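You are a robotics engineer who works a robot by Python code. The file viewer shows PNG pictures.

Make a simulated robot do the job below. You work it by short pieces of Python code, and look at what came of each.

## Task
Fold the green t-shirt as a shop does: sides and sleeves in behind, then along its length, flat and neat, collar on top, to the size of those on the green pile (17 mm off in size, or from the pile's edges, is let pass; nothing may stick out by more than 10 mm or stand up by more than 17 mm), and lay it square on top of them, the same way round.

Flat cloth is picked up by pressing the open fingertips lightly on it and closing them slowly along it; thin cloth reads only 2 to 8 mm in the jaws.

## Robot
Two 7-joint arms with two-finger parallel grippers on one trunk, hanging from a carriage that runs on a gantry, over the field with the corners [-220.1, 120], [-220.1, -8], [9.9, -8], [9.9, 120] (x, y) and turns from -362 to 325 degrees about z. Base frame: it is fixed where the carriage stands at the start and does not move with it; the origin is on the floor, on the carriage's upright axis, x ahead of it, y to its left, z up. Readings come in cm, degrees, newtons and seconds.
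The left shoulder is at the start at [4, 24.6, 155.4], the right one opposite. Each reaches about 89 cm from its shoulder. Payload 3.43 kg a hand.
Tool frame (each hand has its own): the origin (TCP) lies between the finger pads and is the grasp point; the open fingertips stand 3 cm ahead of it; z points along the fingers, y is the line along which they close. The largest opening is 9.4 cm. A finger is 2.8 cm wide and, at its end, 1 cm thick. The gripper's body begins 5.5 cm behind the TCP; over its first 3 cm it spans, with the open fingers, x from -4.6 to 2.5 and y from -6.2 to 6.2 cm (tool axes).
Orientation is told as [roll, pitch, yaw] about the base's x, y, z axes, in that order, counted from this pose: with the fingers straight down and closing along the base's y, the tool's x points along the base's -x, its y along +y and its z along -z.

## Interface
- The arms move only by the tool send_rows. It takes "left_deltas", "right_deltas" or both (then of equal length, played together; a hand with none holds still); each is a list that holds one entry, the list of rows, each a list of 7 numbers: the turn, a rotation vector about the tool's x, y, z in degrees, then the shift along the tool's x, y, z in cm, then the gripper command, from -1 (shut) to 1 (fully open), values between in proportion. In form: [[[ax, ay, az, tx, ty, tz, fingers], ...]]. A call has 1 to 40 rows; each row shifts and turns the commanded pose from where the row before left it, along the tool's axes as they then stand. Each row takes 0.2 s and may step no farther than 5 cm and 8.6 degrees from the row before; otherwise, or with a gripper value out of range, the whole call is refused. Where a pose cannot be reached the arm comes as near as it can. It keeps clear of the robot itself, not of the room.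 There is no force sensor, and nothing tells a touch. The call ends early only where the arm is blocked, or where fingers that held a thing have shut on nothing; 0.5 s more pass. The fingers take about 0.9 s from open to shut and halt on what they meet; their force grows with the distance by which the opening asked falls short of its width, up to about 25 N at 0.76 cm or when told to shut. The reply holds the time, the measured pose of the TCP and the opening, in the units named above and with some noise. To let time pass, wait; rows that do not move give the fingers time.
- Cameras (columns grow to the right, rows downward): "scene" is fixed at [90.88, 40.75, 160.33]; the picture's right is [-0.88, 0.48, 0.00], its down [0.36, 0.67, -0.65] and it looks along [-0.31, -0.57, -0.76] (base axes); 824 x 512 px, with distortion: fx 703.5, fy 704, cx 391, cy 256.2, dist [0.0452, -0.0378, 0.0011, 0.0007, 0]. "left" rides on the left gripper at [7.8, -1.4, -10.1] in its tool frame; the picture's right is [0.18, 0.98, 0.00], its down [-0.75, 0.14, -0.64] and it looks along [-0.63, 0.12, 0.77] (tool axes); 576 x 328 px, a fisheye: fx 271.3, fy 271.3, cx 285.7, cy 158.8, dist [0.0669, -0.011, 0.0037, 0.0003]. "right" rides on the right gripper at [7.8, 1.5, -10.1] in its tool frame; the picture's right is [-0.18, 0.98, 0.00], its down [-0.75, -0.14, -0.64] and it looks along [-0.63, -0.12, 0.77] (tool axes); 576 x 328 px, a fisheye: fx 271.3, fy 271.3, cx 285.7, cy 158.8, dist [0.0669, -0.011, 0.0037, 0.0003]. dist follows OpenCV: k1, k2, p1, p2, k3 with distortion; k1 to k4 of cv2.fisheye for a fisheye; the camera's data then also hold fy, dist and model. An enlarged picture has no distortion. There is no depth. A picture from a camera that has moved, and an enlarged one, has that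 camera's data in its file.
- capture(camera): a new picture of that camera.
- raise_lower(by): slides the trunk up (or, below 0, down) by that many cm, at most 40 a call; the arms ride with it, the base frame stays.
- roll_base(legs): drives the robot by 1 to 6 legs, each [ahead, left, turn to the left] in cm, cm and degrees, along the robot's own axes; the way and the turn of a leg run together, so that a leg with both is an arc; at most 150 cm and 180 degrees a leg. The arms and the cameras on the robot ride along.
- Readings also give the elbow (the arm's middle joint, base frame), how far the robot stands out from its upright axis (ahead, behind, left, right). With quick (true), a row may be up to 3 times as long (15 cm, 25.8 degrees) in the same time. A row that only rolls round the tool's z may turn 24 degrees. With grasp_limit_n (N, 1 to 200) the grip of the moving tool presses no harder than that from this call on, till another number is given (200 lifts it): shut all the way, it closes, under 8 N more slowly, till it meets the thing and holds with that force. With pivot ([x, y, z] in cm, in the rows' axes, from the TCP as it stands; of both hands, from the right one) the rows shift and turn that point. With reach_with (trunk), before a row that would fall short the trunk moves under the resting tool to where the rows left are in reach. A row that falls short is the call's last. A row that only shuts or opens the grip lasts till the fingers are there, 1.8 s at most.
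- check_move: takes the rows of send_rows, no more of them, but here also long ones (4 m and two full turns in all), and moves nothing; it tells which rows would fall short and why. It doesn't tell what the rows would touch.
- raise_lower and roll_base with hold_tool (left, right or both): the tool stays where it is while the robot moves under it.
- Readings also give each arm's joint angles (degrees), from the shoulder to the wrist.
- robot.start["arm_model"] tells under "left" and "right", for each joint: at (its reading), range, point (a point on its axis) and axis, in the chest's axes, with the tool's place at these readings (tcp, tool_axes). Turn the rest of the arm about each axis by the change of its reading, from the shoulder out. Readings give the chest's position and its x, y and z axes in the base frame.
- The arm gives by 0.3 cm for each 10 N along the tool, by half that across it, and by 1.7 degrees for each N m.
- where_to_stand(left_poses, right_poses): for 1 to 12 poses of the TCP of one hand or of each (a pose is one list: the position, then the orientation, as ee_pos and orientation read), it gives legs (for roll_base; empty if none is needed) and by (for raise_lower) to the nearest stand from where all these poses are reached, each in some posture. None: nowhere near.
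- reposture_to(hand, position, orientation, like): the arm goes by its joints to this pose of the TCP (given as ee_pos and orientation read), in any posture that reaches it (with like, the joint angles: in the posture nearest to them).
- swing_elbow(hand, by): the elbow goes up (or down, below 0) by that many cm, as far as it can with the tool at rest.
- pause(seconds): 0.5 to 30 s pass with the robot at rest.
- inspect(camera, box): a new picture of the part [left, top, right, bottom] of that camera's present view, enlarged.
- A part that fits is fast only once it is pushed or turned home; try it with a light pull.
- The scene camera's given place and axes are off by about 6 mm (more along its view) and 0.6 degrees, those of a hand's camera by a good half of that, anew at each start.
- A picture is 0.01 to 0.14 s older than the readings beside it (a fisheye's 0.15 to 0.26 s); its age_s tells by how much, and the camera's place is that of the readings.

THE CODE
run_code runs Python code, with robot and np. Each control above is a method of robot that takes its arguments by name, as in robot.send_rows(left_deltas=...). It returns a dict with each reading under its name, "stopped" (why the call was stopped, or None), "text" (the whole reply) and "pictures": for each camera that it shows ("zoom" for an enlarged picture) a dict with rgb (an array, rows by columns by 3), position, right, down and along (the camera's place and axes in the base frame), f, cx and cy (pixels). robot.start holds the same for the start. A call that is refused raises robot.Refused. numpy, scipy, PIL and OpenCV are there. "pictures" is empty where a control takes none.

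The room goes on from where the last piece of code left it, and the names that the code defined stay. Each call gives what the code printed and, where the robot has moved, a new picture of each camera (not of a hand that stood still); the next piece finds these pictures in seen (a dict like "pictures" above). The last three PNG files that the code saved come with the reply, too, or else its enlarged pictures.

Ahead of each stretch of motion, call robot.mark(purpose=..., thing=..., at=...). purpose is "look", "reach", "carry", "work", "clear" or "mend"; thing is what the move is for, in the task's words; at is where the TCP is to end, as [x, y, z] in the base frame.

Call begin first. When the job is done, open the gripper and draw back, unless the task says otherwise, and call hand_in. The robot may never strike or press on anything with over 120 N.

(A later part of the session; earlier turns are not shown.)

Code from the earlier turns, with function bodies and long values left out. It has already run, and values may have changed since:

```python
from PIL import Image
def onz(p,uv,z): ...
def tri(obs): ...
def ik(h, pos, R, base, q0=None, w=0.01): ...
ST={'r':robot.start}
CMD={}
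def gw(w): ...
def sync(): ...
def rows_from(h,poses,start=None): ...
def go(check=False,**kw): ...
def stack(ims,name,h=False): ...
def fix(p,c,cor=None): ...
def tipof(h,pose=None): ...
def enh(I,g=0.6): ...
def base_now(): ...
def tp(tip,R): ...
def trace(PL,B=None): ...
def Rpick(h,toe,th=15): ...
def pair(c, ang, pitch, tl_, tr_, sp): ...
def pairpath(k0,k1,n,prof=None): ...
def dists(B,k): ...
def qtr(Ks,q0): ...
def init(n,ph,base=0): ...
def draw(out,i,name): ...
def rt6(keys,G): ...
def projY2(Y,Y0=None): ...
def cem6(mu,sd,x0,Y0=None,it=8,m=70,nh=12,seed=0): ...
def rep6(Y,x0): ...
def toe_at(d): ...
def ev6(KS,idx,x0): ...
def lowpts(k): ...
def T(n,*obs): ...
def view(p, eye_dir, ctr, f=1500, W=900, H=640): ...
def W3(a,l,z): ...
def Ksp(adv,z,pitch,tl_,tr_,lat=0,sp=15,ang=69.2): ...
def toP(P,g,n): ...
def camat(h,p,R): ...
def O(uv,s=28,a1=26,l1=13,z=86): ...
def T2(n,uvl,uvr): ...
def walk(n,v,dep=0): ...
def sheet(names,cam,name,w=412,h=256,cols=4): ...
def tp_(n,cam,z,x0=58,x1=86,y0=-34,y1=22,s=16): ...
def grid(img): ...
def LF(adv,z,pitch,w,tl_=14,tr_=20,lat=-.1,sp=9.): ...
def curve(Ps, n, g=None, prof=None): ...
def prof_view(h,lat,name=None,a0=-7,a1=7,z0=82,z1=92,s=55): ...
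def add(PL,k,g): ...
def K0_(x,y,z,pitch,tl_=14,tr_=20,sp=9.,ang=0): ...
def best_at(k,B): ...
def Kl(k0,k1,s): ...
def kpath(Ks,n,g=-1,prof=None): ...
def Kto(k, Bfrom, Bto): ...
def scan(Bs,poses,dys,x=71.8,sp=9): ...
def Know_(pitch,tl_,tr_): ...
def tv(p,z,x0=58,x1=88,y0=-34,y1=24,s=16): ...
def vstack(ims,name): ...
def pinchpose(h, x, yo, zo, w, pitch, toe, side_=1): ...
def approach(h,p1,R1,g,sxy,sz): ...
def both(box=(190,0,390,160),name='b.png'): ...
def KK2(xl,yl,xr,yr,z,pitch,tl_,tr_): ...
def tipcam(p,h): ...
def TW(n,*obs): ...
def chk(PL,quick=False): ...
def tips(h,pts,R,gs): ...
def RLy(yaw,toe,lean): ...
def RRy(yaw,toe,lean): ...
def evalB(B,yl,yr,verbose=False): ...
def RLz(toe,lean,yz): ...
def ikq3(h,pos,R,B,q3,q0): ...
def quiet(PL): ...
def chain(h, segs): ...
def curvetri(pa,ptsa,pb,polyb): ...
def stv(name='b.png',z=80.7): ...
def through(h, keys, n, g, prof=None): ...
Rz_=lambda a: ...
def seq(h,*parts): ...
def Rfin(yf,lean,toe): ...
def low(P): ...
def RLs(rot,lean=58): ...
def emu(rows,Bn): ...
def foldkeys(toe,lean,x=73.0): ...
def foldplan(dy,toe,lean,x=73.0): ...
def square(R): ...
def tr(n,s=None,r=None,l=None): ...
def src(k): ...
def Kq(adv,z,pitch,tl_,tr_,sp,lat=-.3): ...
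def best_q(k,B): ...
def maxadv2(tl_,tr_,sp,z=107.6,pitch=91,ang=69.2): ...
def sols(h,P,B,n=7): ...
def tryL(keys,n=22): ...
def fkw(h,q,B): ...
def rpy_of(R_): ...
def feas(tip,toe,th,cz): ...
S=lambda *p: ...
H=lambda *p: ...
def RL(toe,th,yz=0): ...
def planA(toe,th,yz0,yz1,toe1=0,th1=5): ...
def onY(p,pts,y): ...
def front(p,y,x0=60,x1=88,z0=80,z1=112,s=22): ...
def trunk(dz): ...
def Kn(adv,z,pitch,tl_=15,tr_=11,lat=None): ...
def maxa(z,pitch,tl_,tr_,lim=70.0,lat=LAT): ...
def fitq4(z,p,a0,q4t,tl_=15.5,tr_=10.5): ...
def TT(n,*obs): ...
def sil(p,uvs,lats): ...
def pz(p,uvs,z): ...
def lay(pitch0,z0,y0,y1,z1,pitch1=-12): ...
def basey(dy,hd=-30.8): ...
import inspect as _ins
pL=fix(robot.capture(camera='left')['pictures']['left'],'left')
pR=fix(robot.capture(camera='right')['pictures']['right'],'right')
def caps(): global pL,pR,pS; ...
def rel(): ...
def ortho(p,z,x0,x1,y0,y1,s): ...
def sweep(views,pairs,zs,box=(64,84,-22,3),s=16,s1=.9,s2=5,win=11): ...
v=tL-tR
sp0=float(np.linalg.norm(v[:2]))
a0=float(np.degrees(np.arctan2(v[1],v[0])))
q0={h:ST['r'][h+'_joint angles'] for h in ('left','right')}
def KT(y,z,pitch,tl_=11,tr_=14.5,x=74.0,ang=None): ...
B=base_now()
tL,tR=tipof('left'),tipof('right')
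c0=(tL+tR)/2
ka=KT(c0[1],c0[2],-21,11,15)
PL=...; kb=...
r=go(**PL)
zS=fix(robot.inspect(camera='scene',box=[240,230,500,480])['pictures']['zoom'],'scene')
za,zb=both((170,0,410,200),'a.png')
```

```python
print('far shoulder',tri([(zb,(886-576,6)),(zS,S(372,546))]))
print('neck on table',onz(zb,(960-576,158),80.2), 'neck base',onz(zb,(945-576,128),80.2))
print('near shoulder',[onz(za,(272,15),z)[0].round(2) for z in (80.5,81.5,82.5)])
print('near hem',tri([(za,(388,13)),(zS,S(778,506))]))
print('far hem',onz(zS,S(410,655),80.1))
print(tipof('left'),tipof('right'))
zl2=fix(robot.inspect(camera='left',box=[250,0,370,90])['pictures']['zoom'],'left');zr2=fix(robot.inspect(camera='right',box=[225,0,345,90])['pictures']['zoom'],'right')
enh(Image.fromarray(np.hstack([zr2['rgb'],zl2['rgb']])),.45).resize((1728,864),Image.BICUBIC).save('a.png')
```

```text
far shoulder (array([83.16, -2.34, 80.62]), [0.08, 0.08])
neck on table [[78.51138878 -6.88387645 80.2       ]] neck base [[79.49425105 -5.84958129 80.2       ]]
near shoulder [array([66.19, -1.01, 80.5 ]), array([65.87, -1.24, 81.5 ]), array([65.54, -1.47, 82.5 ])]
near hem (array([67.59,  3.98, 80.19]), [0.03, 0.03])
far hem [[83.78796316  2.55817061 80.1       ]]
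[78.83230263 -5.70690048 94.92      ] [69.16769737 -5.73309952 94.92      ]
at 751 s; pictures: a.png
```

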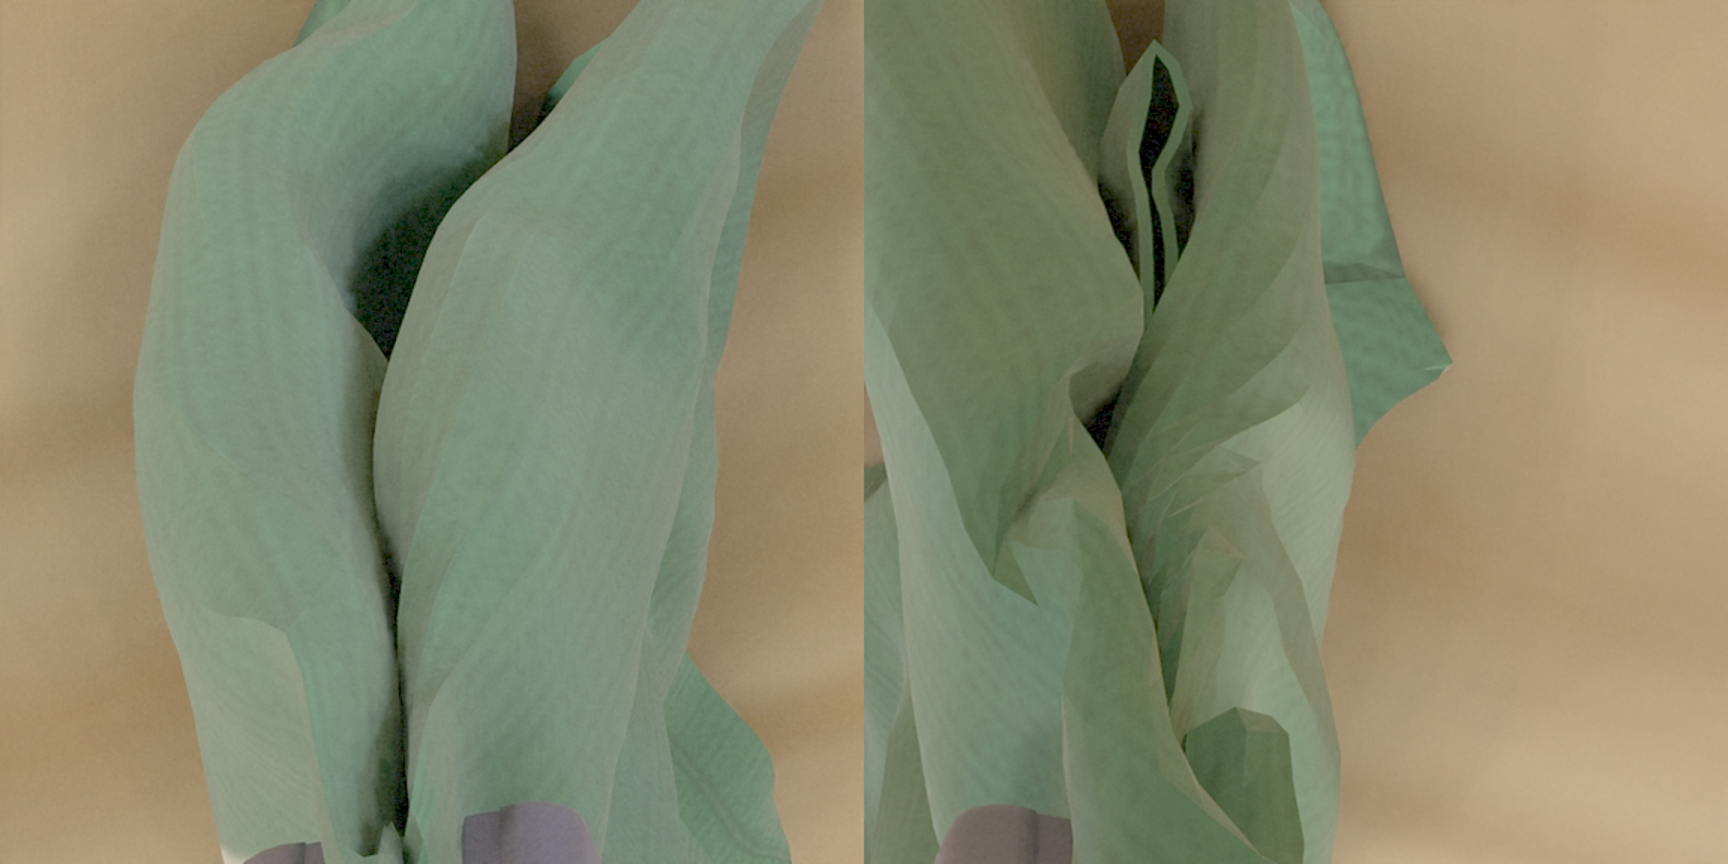

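```python
for f,a in ((basey,-4.0),(trunk,-3.0)):
    r=f(a) if f is trunk else f(a,-30.6)
    if r['stopped']: break
zS=fix(robot.inspect(camera='scene',box=[240,230,500,480])['pictures']['zoom'],'scene'); enh(Image.fromarray(zS['rgb']),0.45).resize((1236,767),Image.BICUBIC).save('b.png')
za,zb=both((170,0,410,200),'a.png')
```

```text
base None (9.92, 2.52, -30.8, 134.59) [78.9 -9.6 94.9] [69.3 -9.6 94.8]
trunk None (9.93, 2.5, -30.8, 131.67) [79.  -9.6 92. ] [69.4 -9.7 91.9]
at 754 s; pictures: scene, right, left, b.png, a.png
```

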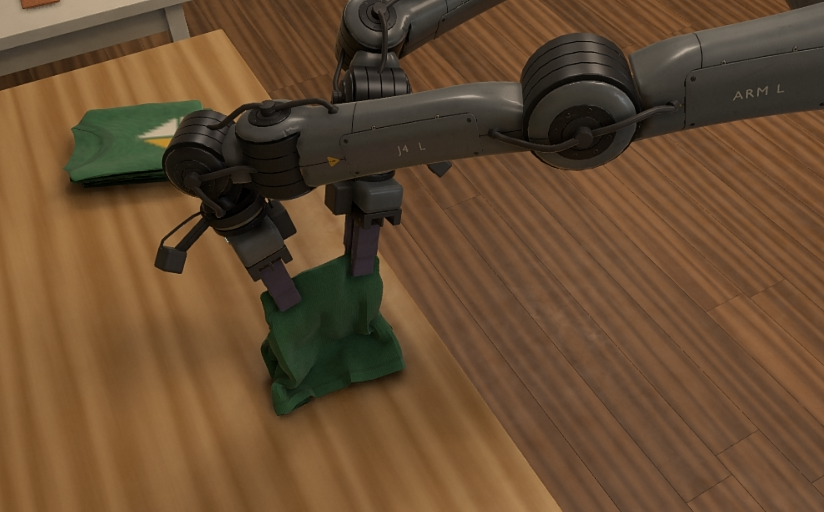

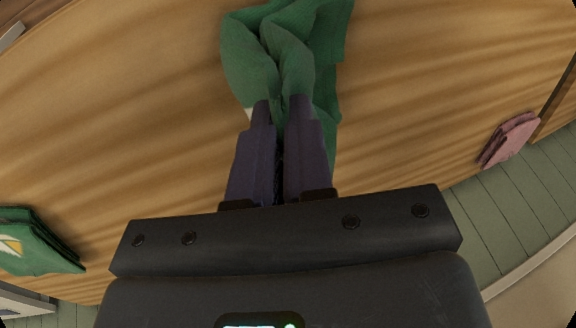

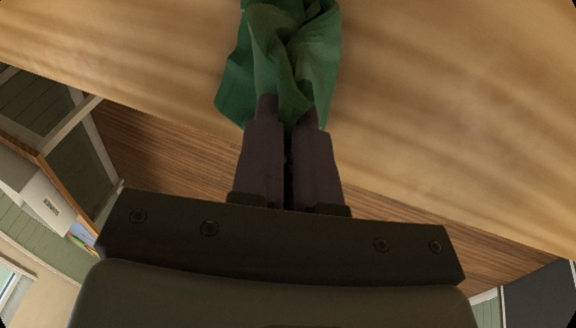

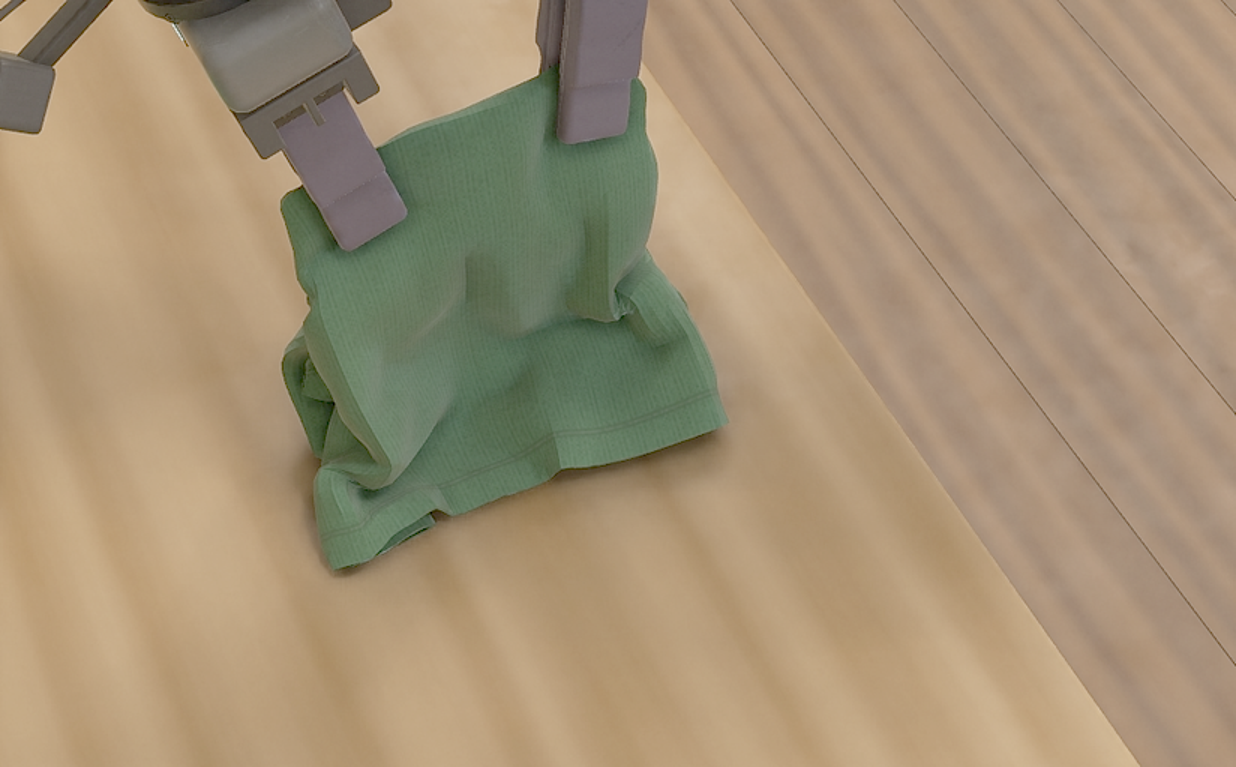

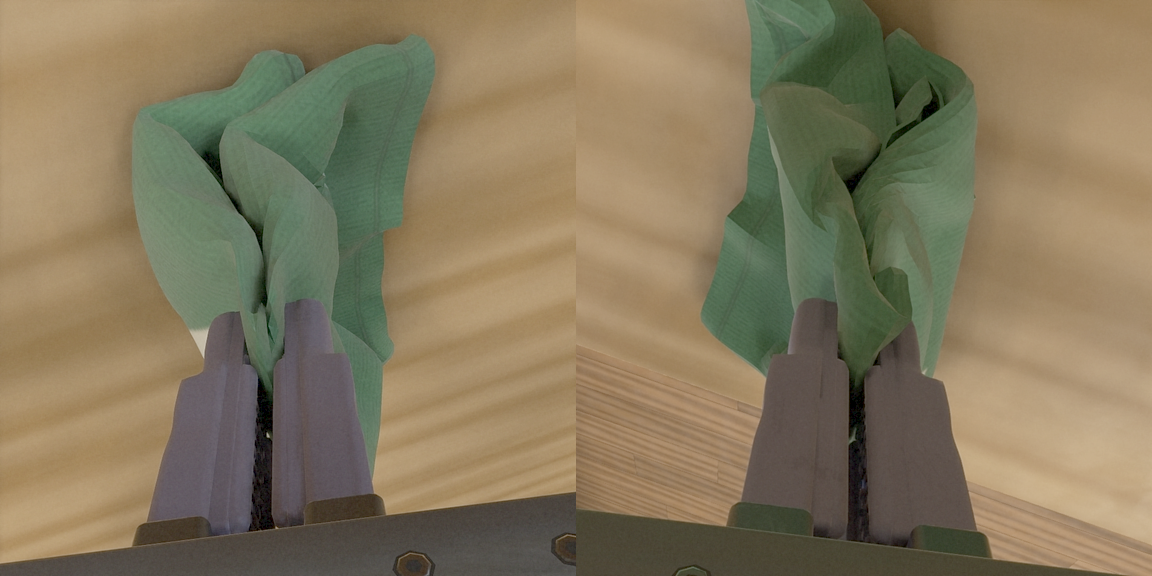

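```python
for f,a in ((basey,-4.0),(trunk,-3.8),(basey,-3.6),(trunk,-3.8),(basey,-2.4)):
    r=f(a) if f is trunk else f(a,-30.6)
    if r['stopped']: break
zS=fix(robot.inspect(camera='scene',box=[225,240,445,420])['pictures']['zoom'],'scene'); enh(Image.fromarray(zS['rgb']),0.45).resize((1236,767),Image.BICUBIC).save('b.png')
caps(); stack([enh(Image.fromarray(pR['rgb']),.5).resize((1152,656)),enh(Image.fromarray(pL['rgb']),.5).resize((1152,656))],'a.png')
```

```text
base None (9.91, -1.37, -30.2, 131.68) [ 78.9 -13.2  91.9] [ 69.4 -13.3  91.8]
trunk None (9.94, -1.42, -30.2, 127.86) [ 79.  -13.3  88.2] [ 69.5 -13.4  88.1]
base None (9.83, -4.83, -30.7, 127.85) [ 78.8 -17.1  88.1] [ 69.2 -17.2  88. ]
trunk None (9.85, -4.89, -30.7, 124.06) [ 78.8 -17.2  84.4] [ 69.3 -17.3  84.3]
base None (9.87, -7.3, -30.7, 124.06) [ 78.9 -19.5  84.3] [ 69.3 -19.5  84.2]
at 761 s; pictures: scene, right, left, b.png, a.png
```

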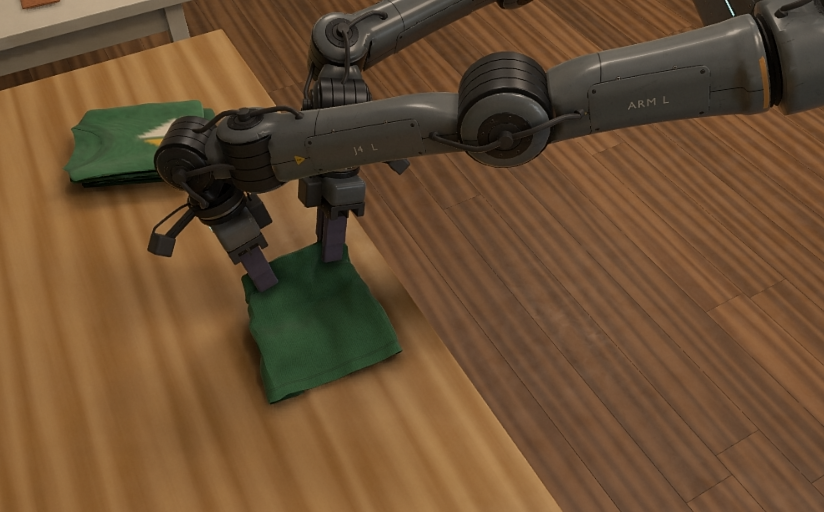

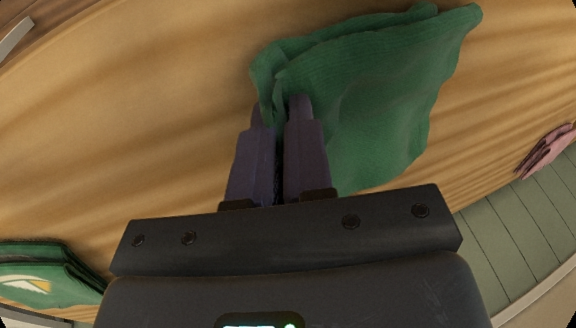

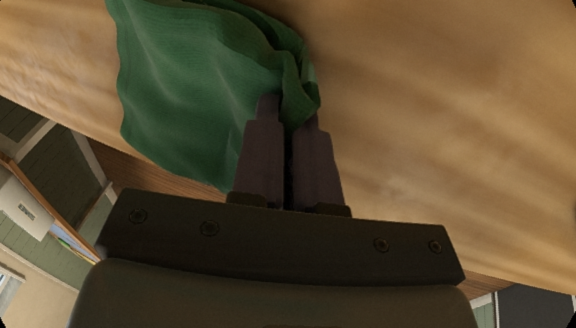

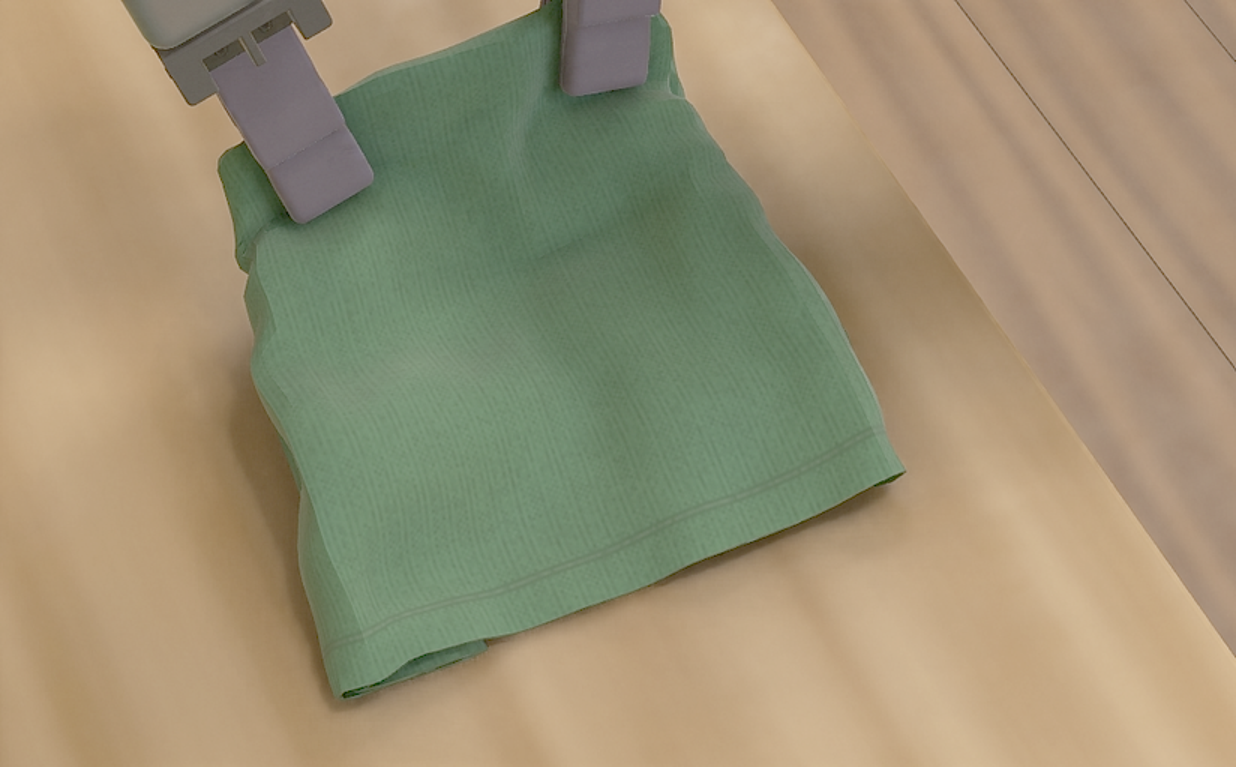

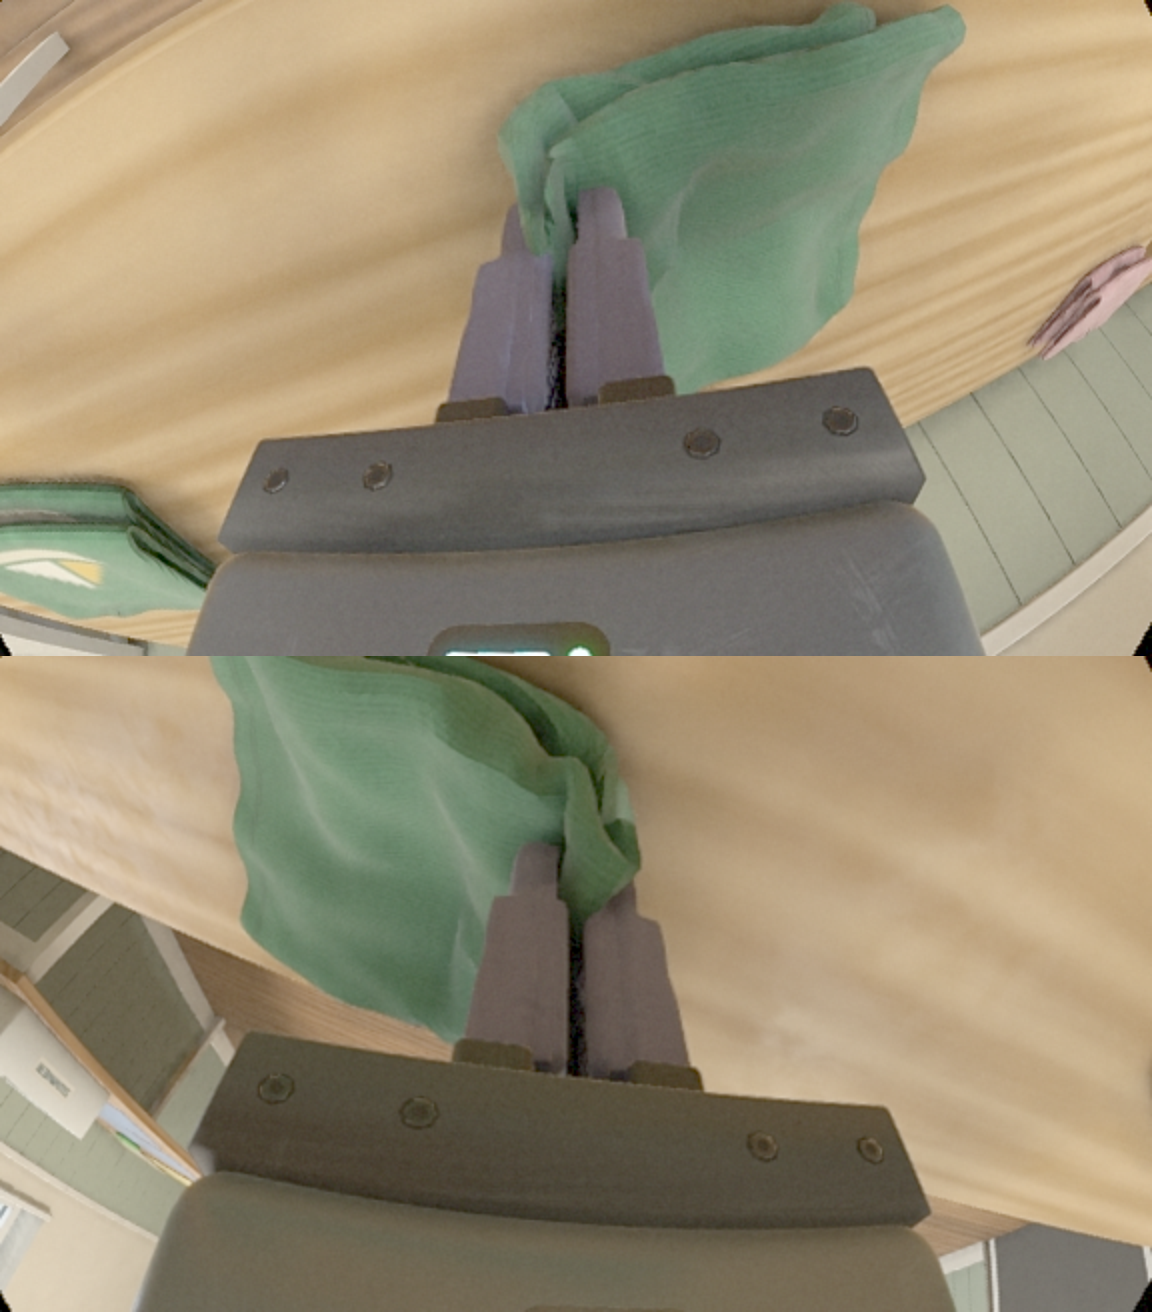

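```python
r=trunk(-2.0)
PL={}
for h in ('left','right'):
    p,R_=CMD[h]; U=np.array([0,0,1.]); Yv=np.array([0,1.,0])
    PL[h]=[(p+z*U+y*Yv,R_,g) for y,z,g in ((0,0,gw(1.6)),(0,.4,gw(2.6)),(0.1,1.0,gw(3.6)),(0.3,1.8,gw(4.5)),(0.6,2.6,gw(5.5)),(0.9,3.2,gw(6.4)),(1.0,3.4,gw(6.8)))]
if not r['stopped'] and chk(PL):
    r=go(**PL)
    zS=fix(robot.inspect(camera='scene',box=[225,240,445,420])['pictures']['zoom'],'scene'); enh(Image.fromarray(zS['rgb']),0.45).resize((1236,767),Image.BICUBIC).save('b.png')
    caps(); stack([tv(pL,81.3,60,88,-28,4,22),tv(pR,81.3,60,88,-28,4,22)],'a.png',True)
    za,zb=both((170,0,410,200),'c.png')
```

```text
trunk None (9.88, -7.24, -30.7, 122.08) [ 78.8 -19.4  82.4] [ 69.3 -19.5  82.2]
every row is in reach {'left': (0.9, 0.0), 'right': (0.9, 0.0)}
t 768.5 stopped None chest [9.85, -7.22, 122.07] base [9.72, -7.3, -30.7]
  left [79.34, -19.05, 88.6] [-14.0, -10.0, -177.1] w 6.78 q [59.7, 0.8, -5.6, 34.0, -1.8, -109.8, -144.5]
  right [68.51, -19.14, 88.44] [14.5, -14.8, -3.6] w 6.81 q [63.6, -22.2, -37.3, 29.4, -66.6, -51.4, 78.3]
  err left [-0.05  0.05 -0.06]
  err right [-0.05  0.05 -0.01]
at 769 s; pictures: scene, right, left, b.png, a.png, c.png
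```

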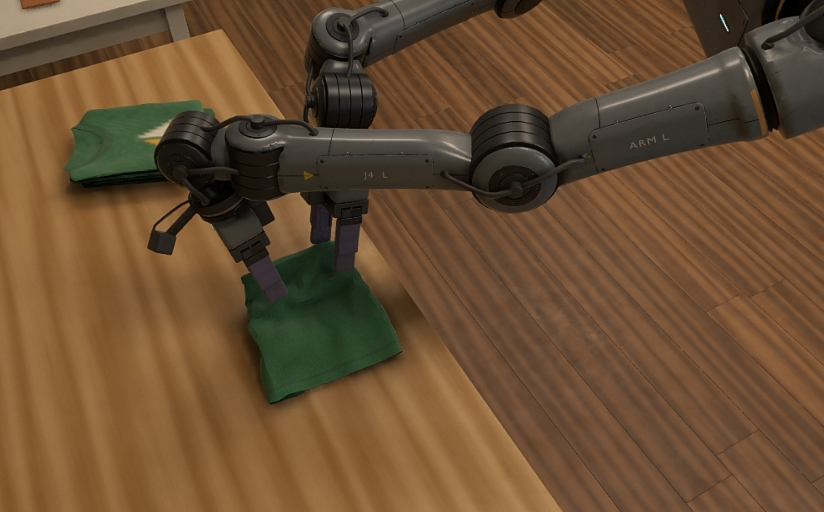

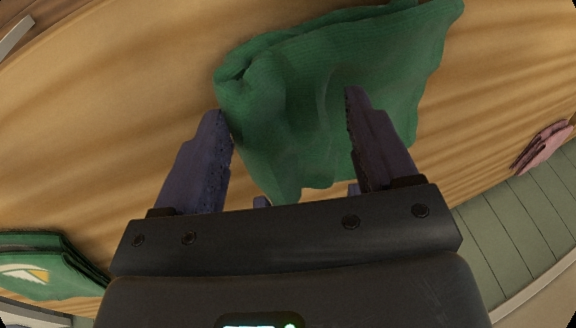

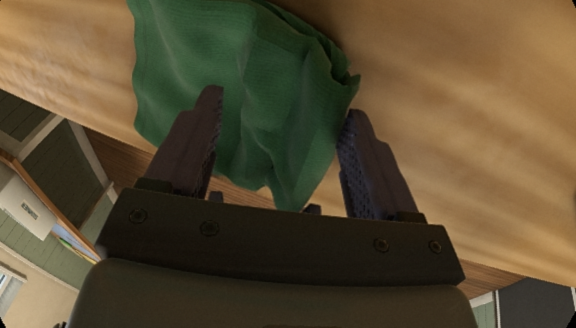

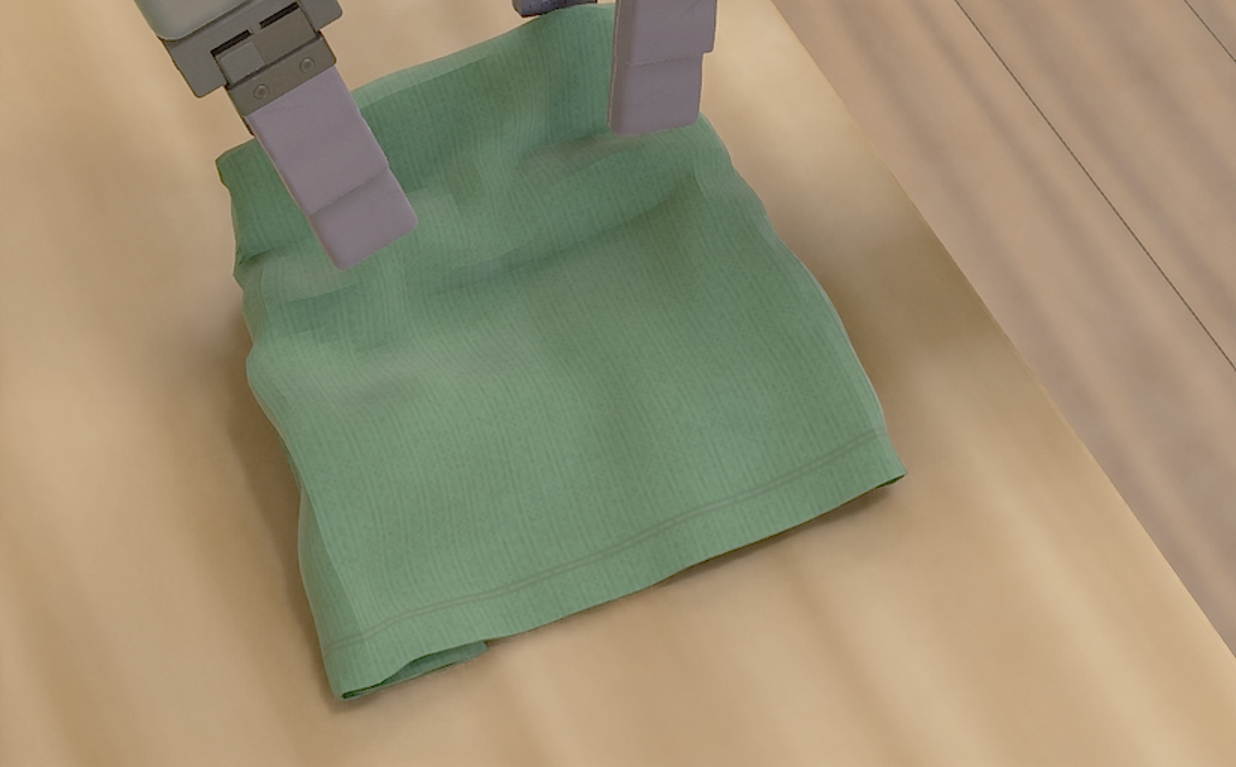

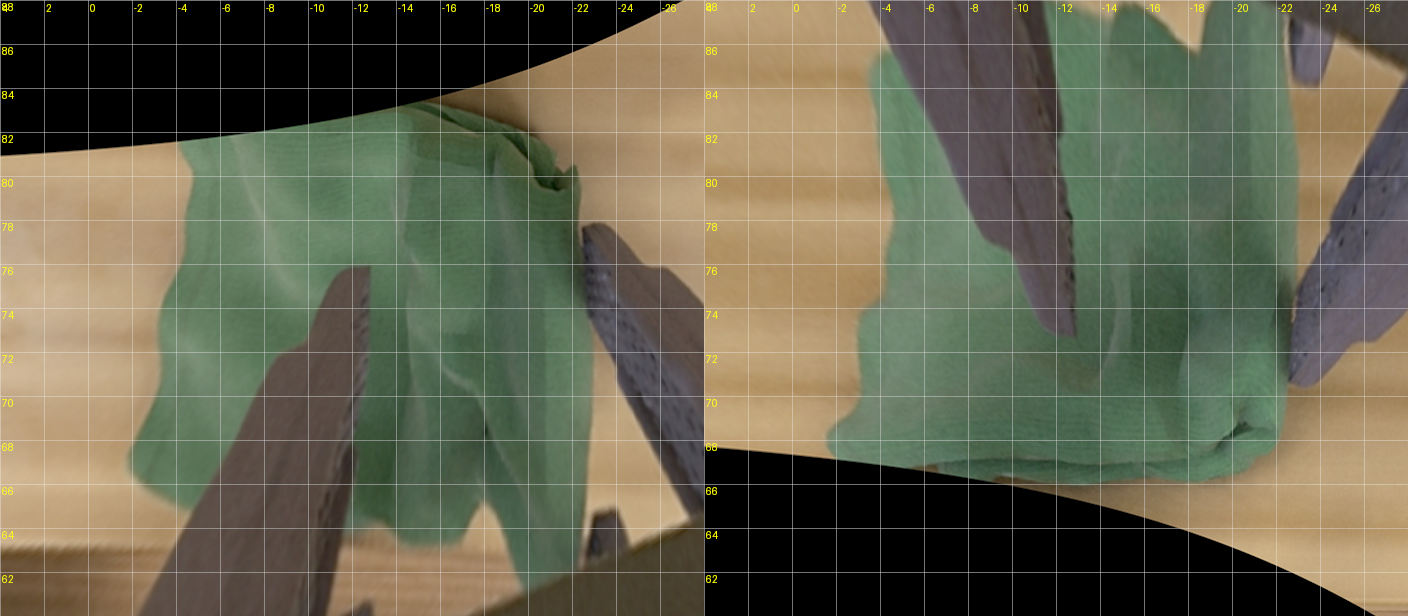

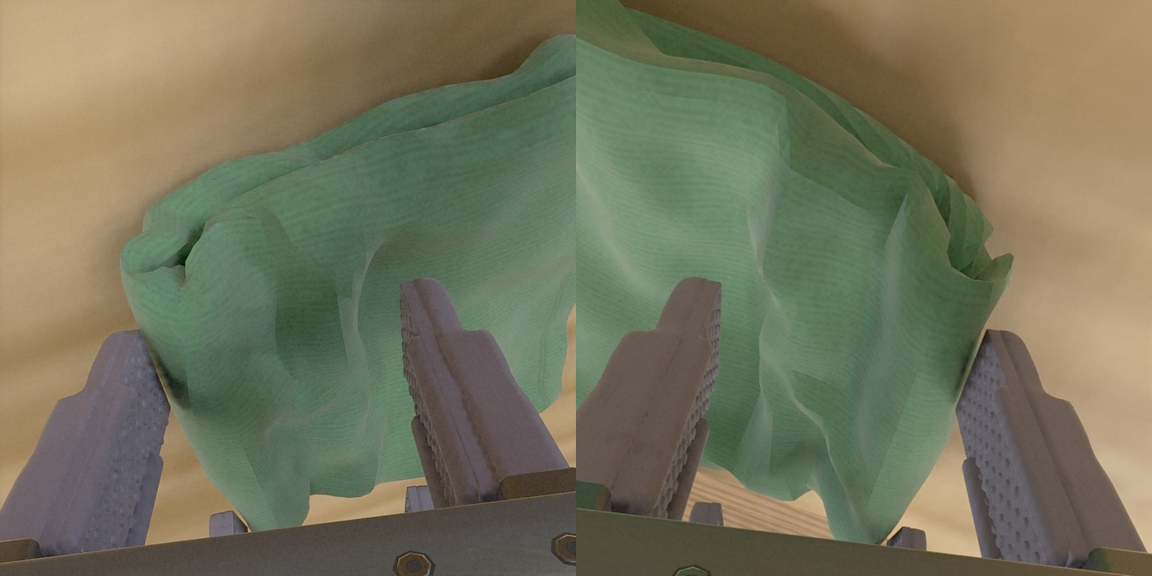

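```python
zr2=fix(robot.inspect(camera='right',box=[380,0,500,80])['pictures']['zoom'],'right'); enh(Image.fromarray(zr2['rgb']),.45).save('a.png')
print('hem near',tri([(zS,S(905,472)),(pL,(135,130))]), onz(zS,[S(905,472),S(343,698),S(620,595)],80.4).round(2))
print('ridge far corner',tri([(zS,S(219,157)),(zb,(996-576,280))]))
print('ridge mid'); curvetri(zb,[(975-576,340),(950-576,420),(925-576,480)],zS,[S(*p) for p in [(219,157),(250,141),(352,92),(400,70),(470,47),(520,25),(570,6),(610,3)]])
print('wave far',tri([(zS,S(247,367)),(zb,(785-576,95))]))
print('wave'); curvetri(zb,[(752-576,210),(760-576,260),(760-576,345),(795-576,400),(828-576,445)],za,[(385,235),(365,270),(355,330),(368,380),(380,420),(378,470)])
stack([side_ for side_ in [tv(zS,83.5,60,88,-28,4,22),tv(pR,83.5,60,88,-28,4,22)]],'b.png',True)
ZT={'zS':zS,'zr':zr2,'pR':pR,'pL':pL}
```

```text
hem near (array([66.99, -2.26, 81.65]), [0.06, 0.06]) [[66.65 -2.9  80.4 ]
 [85.17 -4.13 80.4 ]
 [76.42 -3.28 80.4 ]]
ridge far corner (array([ 81.57, -21.61,  84.84]), [0.01, 0.01])
ridge mid
(399, 340) [ 79.67 -21.78  84.85] [0.01, 0.01] [181.  87.]
(374, 420) [ 76.39 -22.16  84.72] [0.0, 0.0] [241.  58.]
(349, 480) [ 72.53 -22.41  84.27] [0.0, 0.0] [311.  32.]
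wave far (array([ 83.42, -15.11,  82.65]), [0.13, 0.13])
wave
(176, 210) [ 75.77 -11.82  75.74] [0.0, 0.0] [373. 257.]
(184, 260) [ 74.98 -13.12  77.91] [0.0, 0.0] [363. 279.]
(184, 345) [ 74.82 -15.02  82.63] [0.0, 0.0] [363. 362.]
(219, 400) [ 72.58 -16.    82.82] [0.67, 0.67] [355. 330.]
(252, 445) [ 75.44 -17.55  86.88] [1.28, 1.28] [378. 470.]
at 769 s; pictures: a.png, b.png
```

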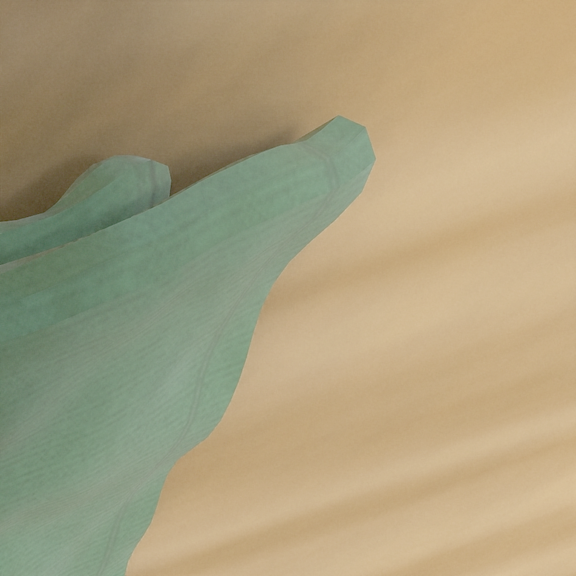

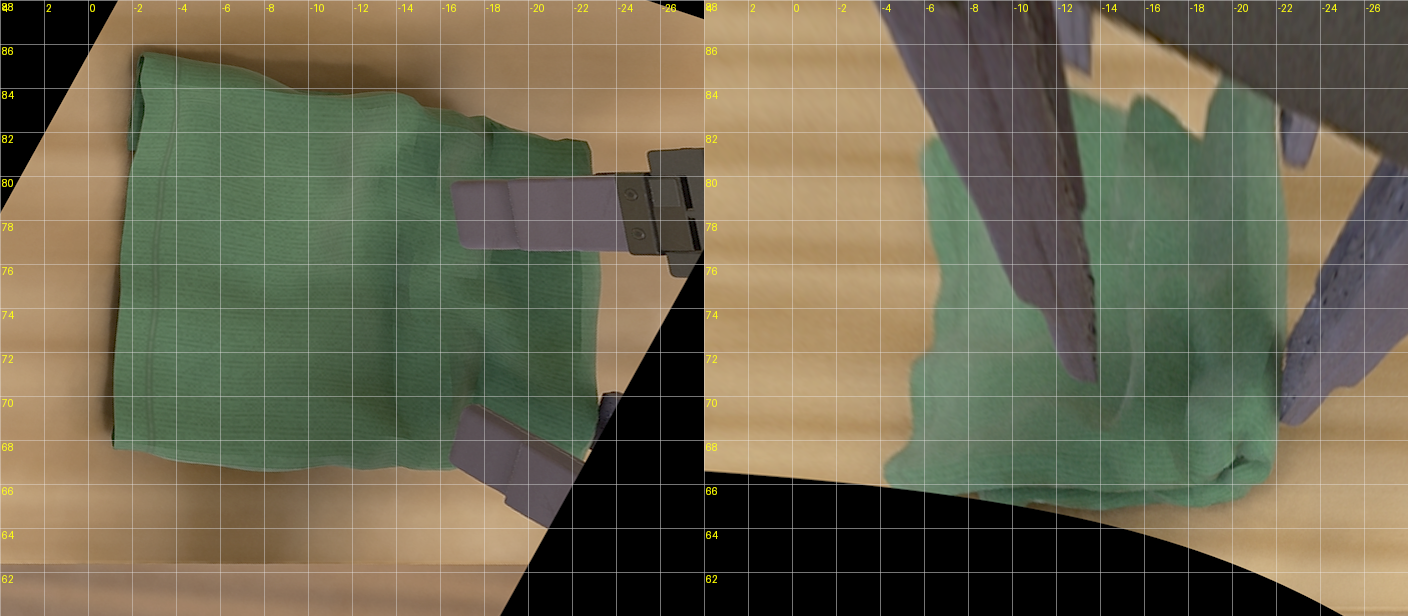

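```python
print('near shoulder',[onz(zr2,(168,170),z)[0].round(2) for z in (80.6,81.3,82)],[onz(zr2,(110,156),z)[0].round(2) for z in (80.6,81.3)])
B=base_now(); print(B,tipof('left'),tipof('right'))
def fing(h,yo,yi,zo,zi,toe,x):
    # pose from the places of the outer and inner fingertip faces
    w=np.hypot(yi-yo,zi-zo); pitch=-np.degrees(np.arctan2(zi-zo,yi-yo)); R_=Rpick(h,toe,-pitch)
    return tp((x,(yo+yi)/2,(zo+zi)/2),R_)+(gw(w),)
XL,XR=79.0,69.4
for dz in (0,):
    PLa={'left':[fing('left',-22.8,-15.2,84.9,86.05,10,XL)],'right':[fing('right',-22.9,-15.3,84.95,86.1,15.5,XR)]}
    print(chk(PLa))
for dz in (-3.4,):
    PLt={'left':emu([fing('left',-22.8,-15.2,80.35,81.5,10,XL),fing('left',-21.3,-18.0,80.5,81.25,10,XL)],(B[0],B[1],B[2],B[3]+dz)),'right':emu([fing('right',-22.9,-15.3,80.4,81.55,15.5,XR),fing('right',-21.4,-18.6,80.6,81.3,15.5,XR)],(B[0],B[1],B[2],B[3]+dz))}
    print(dz,quiet(PLt))
```

```text
near shoulder [array([66.81, -6.14, 80.6 ]), array([66.43, -6.72, 81.3 ]), array([66.05, -7.31, 82.  ])] [array([66.13, -7.62, 80.6 ]), array([65.78, -8.14, 81.3 ])]
(9.85, -7.22, -30.7, 122.07) [ 78.83840516 -18.39107677  85.79762843] [ 69.33658995 -18.47987709  85.64061688]
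every row is in reach {'left': (0.5, 5.4), 'right': (0.4, 5.5)}
True
-3.4 every row is in reach
at 769 s; pictures: scene
```

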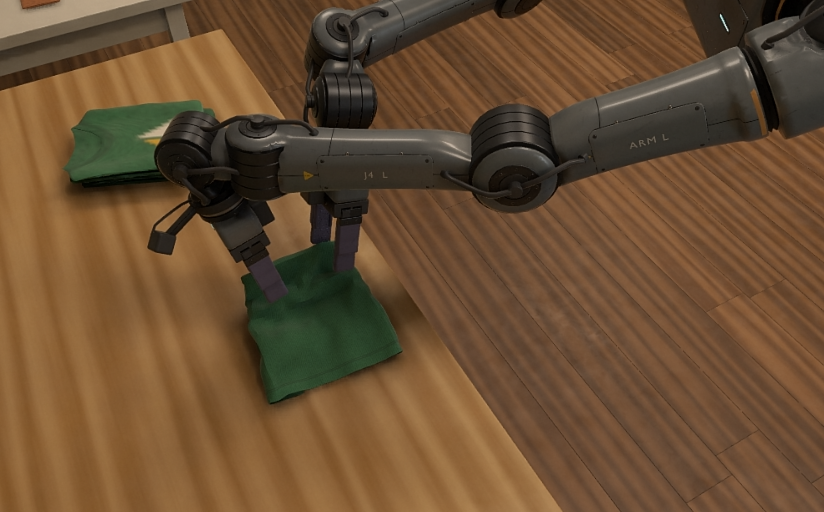

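```python
robot.mark(purpose='mend',thing='green t-shirt (slip the hem half back over the collar half)',at=[79.5,-20.0,83.8])
def tofing(h,f,n): return through(h,[(tipof(h,f),f[1])],n,f[2])
PL={h:tofing(h,PLa[h][0],4) for h in PLa}
if chk(PL):
    r=go(**PL); r=trunk(-3.4)
    F1={'left':fing('left',-22.8,-15.2,80.38,81.45,10,XL),'right':fing('right',-22.9,-15.3,80.45,81.55,15.5,XR)}
    PL={h:tofing(h,F1[h],4) for h in F1}
    if not r['stopped'] and chk(PL):
        r=go(**PL)
        zS=fix(robot.inspect(camera='scene',box=[225,240,445,420])['pictures']['zoom'],'scene'); enh(Image.fromarray(zS['rgb']),0.45).resize((1236,767),Image.BICUBIC).save('b.png')
        za,zb=both((170,0,410,200),'c.png'); caps()
```

```text
every row is in reach {'left': (0.2, 1.9), 'right': (0.1, 2.0)}
t 770.1 stopped None chest [9.86, -7.23, 122.07] base [9.72, -7.31, -30.7]
  left [79.55, -19.34, 88.33] [-8.7, -10.0, -178.3] w 7.77 q [57.2, 0.6, -1.2, 38.5, -2.3, -108.8, -146.1]
  right [68.57, -19.46, 88.38] [9.2, -15.3, -2.7] w 7.71 q [64.0, -22.9, -40.2, 30.1, -65.7, -54.6, 79.4]
  err left [ 0.03  0.1  -0.07]
  err right [-0.03  0.07 -0.  ]
trunk None (9.87, -7.23, -30.7, 118.6) [ 79. -19.  82.] [ 69.4 -19.   82.1]
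every row is in reach {'left': (0.4, 0.2), 'right': (0.4, 0.2)}
t 773.0 stopped None chest [9.93, -7.23, 118.61] base [9.72, -7.3, -30.7]
  left [79.73, -19.5, 84.29] [-7.9, -9.4, -178.5] w 7.62 q [56.7, 0.5, -1.4, 38.5, -0.9, -107.4, -147.3]
  right [68.7, -19.54, 84.02] [8.0, -15.3, -2.1] w 7.71 q [64.2, -23.2, -42.3, 28.6, -64.0, -53.4, 78.3]
  err left [ 0.21 -0.09  0.45]
  err right [ 0.1  -0.03  0.16]
at 773 s; pictures: scene, right, left, b.png, c.png
```

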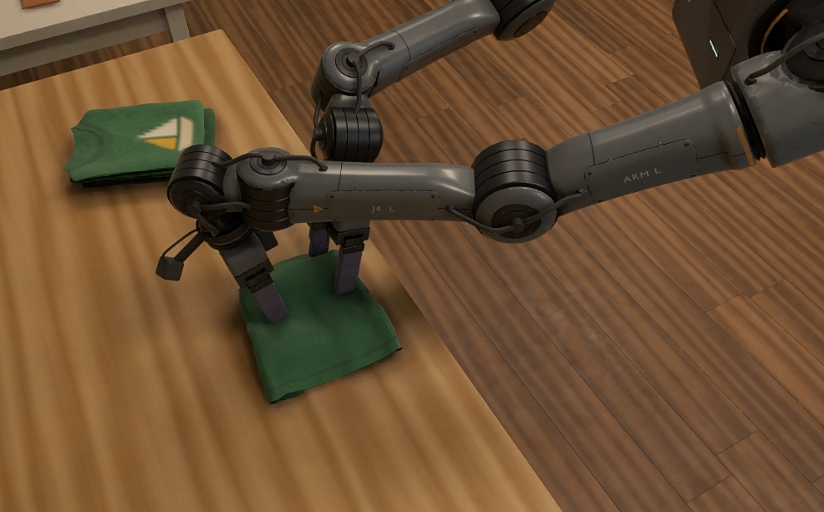

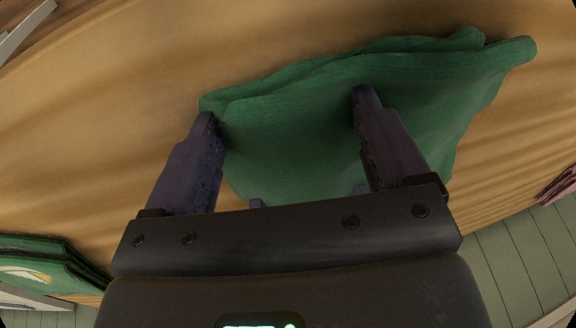

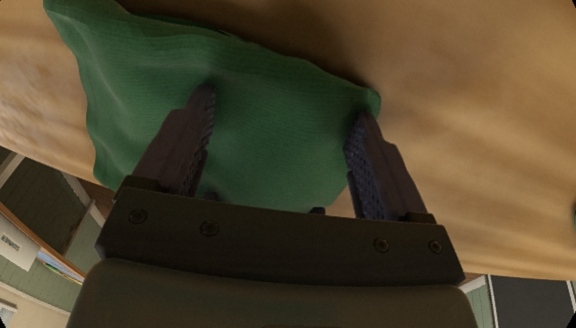

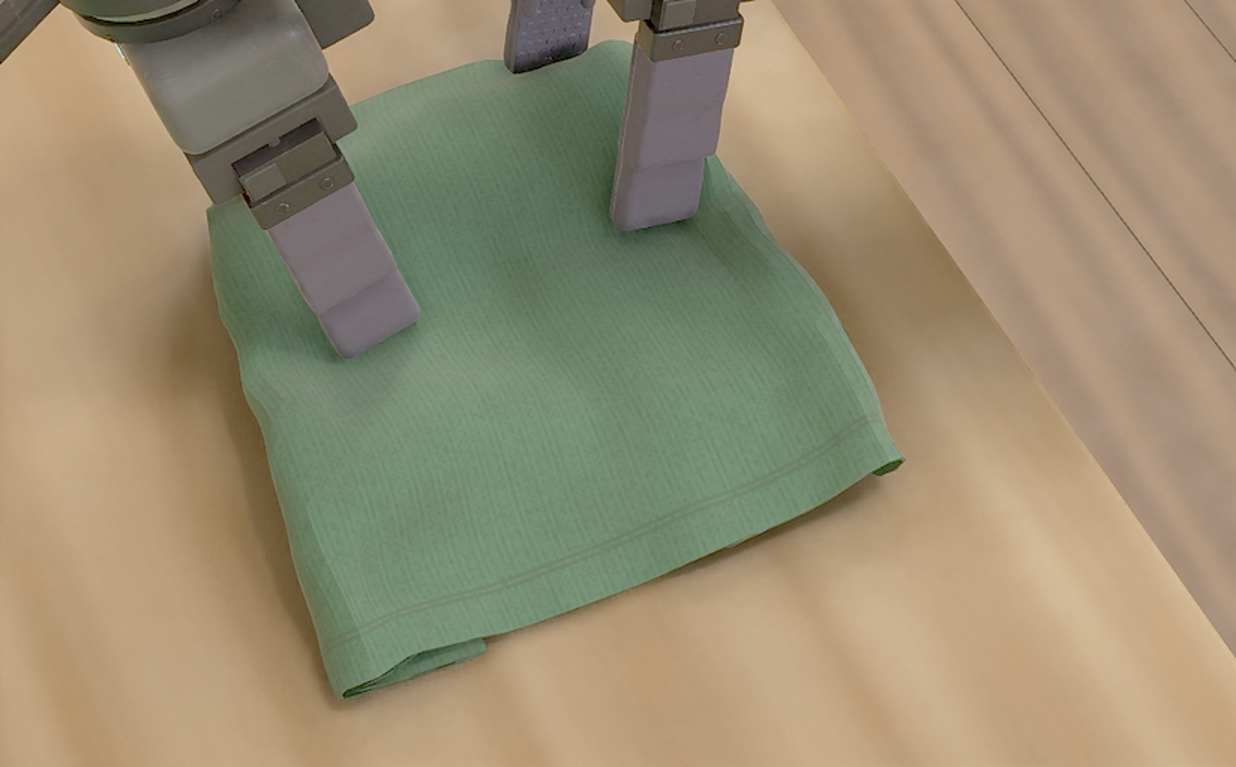

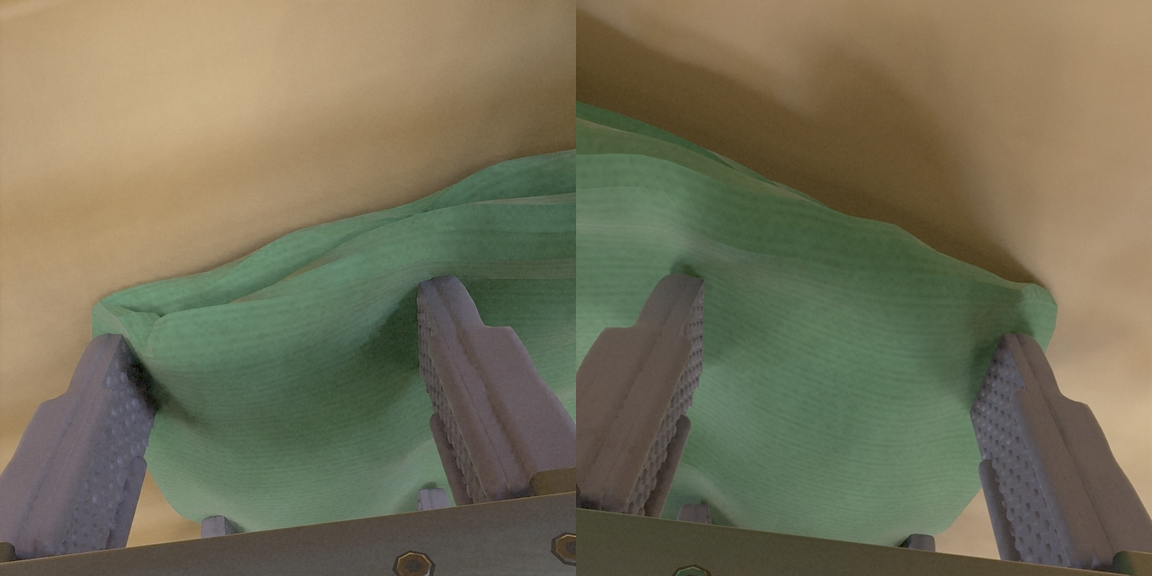

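```python
zS0=zS; zr0=fix(robot.inspect(camera='right',box=[430,0,560,90])['pictures']['zoom'],'right')
PL={'left':[fing('left',-22.8,yi,zo,zi,10,XL) for yi,zo,zi in ((-15.2,80.6,81.4),(-15.6,80.72,81.33),(-16.1,80.72,81.3),(-16.6,80.72,81.3),(-17.1,80.72,81.3),(-17.1,80.72,81.3))],
    'right':[fing('right',-22.9,yi,zo,zi,15.5,XR) for yi,zo,zi in ((-15.3,80.47,81.52),(-15.9,80.52,81.42),(-16.5,80.55,81.35),(-17.2,80.55,81.3),(-17.9,80.55,81.3),(-17.9,80.55,81.3))]}
if chk(PL):
    r=go(**PL)
    zS=fix(robot.inspect(camera='scene',box=[225,240,445,420])['pictures']['zoom'],'scene'); enh(Image.fromarray(zS['rgb']),0.45).resize((1236,767),Image.BICUBIC).save('b.png')
    za,zb=both((170,0,410,200),'c.png'); zr1=fix(robot.inspect(camera='right',box=[430,0,560,90])['pictures']['zoom'],'right')
    enh(Image.fromarray(np.hstack([zr0['rgb'],zr1['rgb']])),.45).save('a.png')
```

```text
every row is in reach {'left': (0.3, 2.0), 'right': (0.4, 1.0)}
t 775.4 stopped None chest [9.91, -7.21, 118.6] base [9.72, -7.31, -30.7]
  left [79.66, -20.16, 84.15] [-5.7, -9.7, -178.9] w 5.7 q [56.7, -0.2, 0.6, 38.5, -1.1, -106.4, -147.8]
  right [68.61, -20.83, 83.88] [8.7, -15.5, -2.2] w 5.13 q [63.7, -21.3, -41.9, 30.3, -65.1, -52.8, 78.3]
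  err left [0.14 0.09 0.2 ]
  err right [ 0.01 -0.    0.1 ]
at 776 s; pictures: scene, right, left, b.png, c.png, a.png
```

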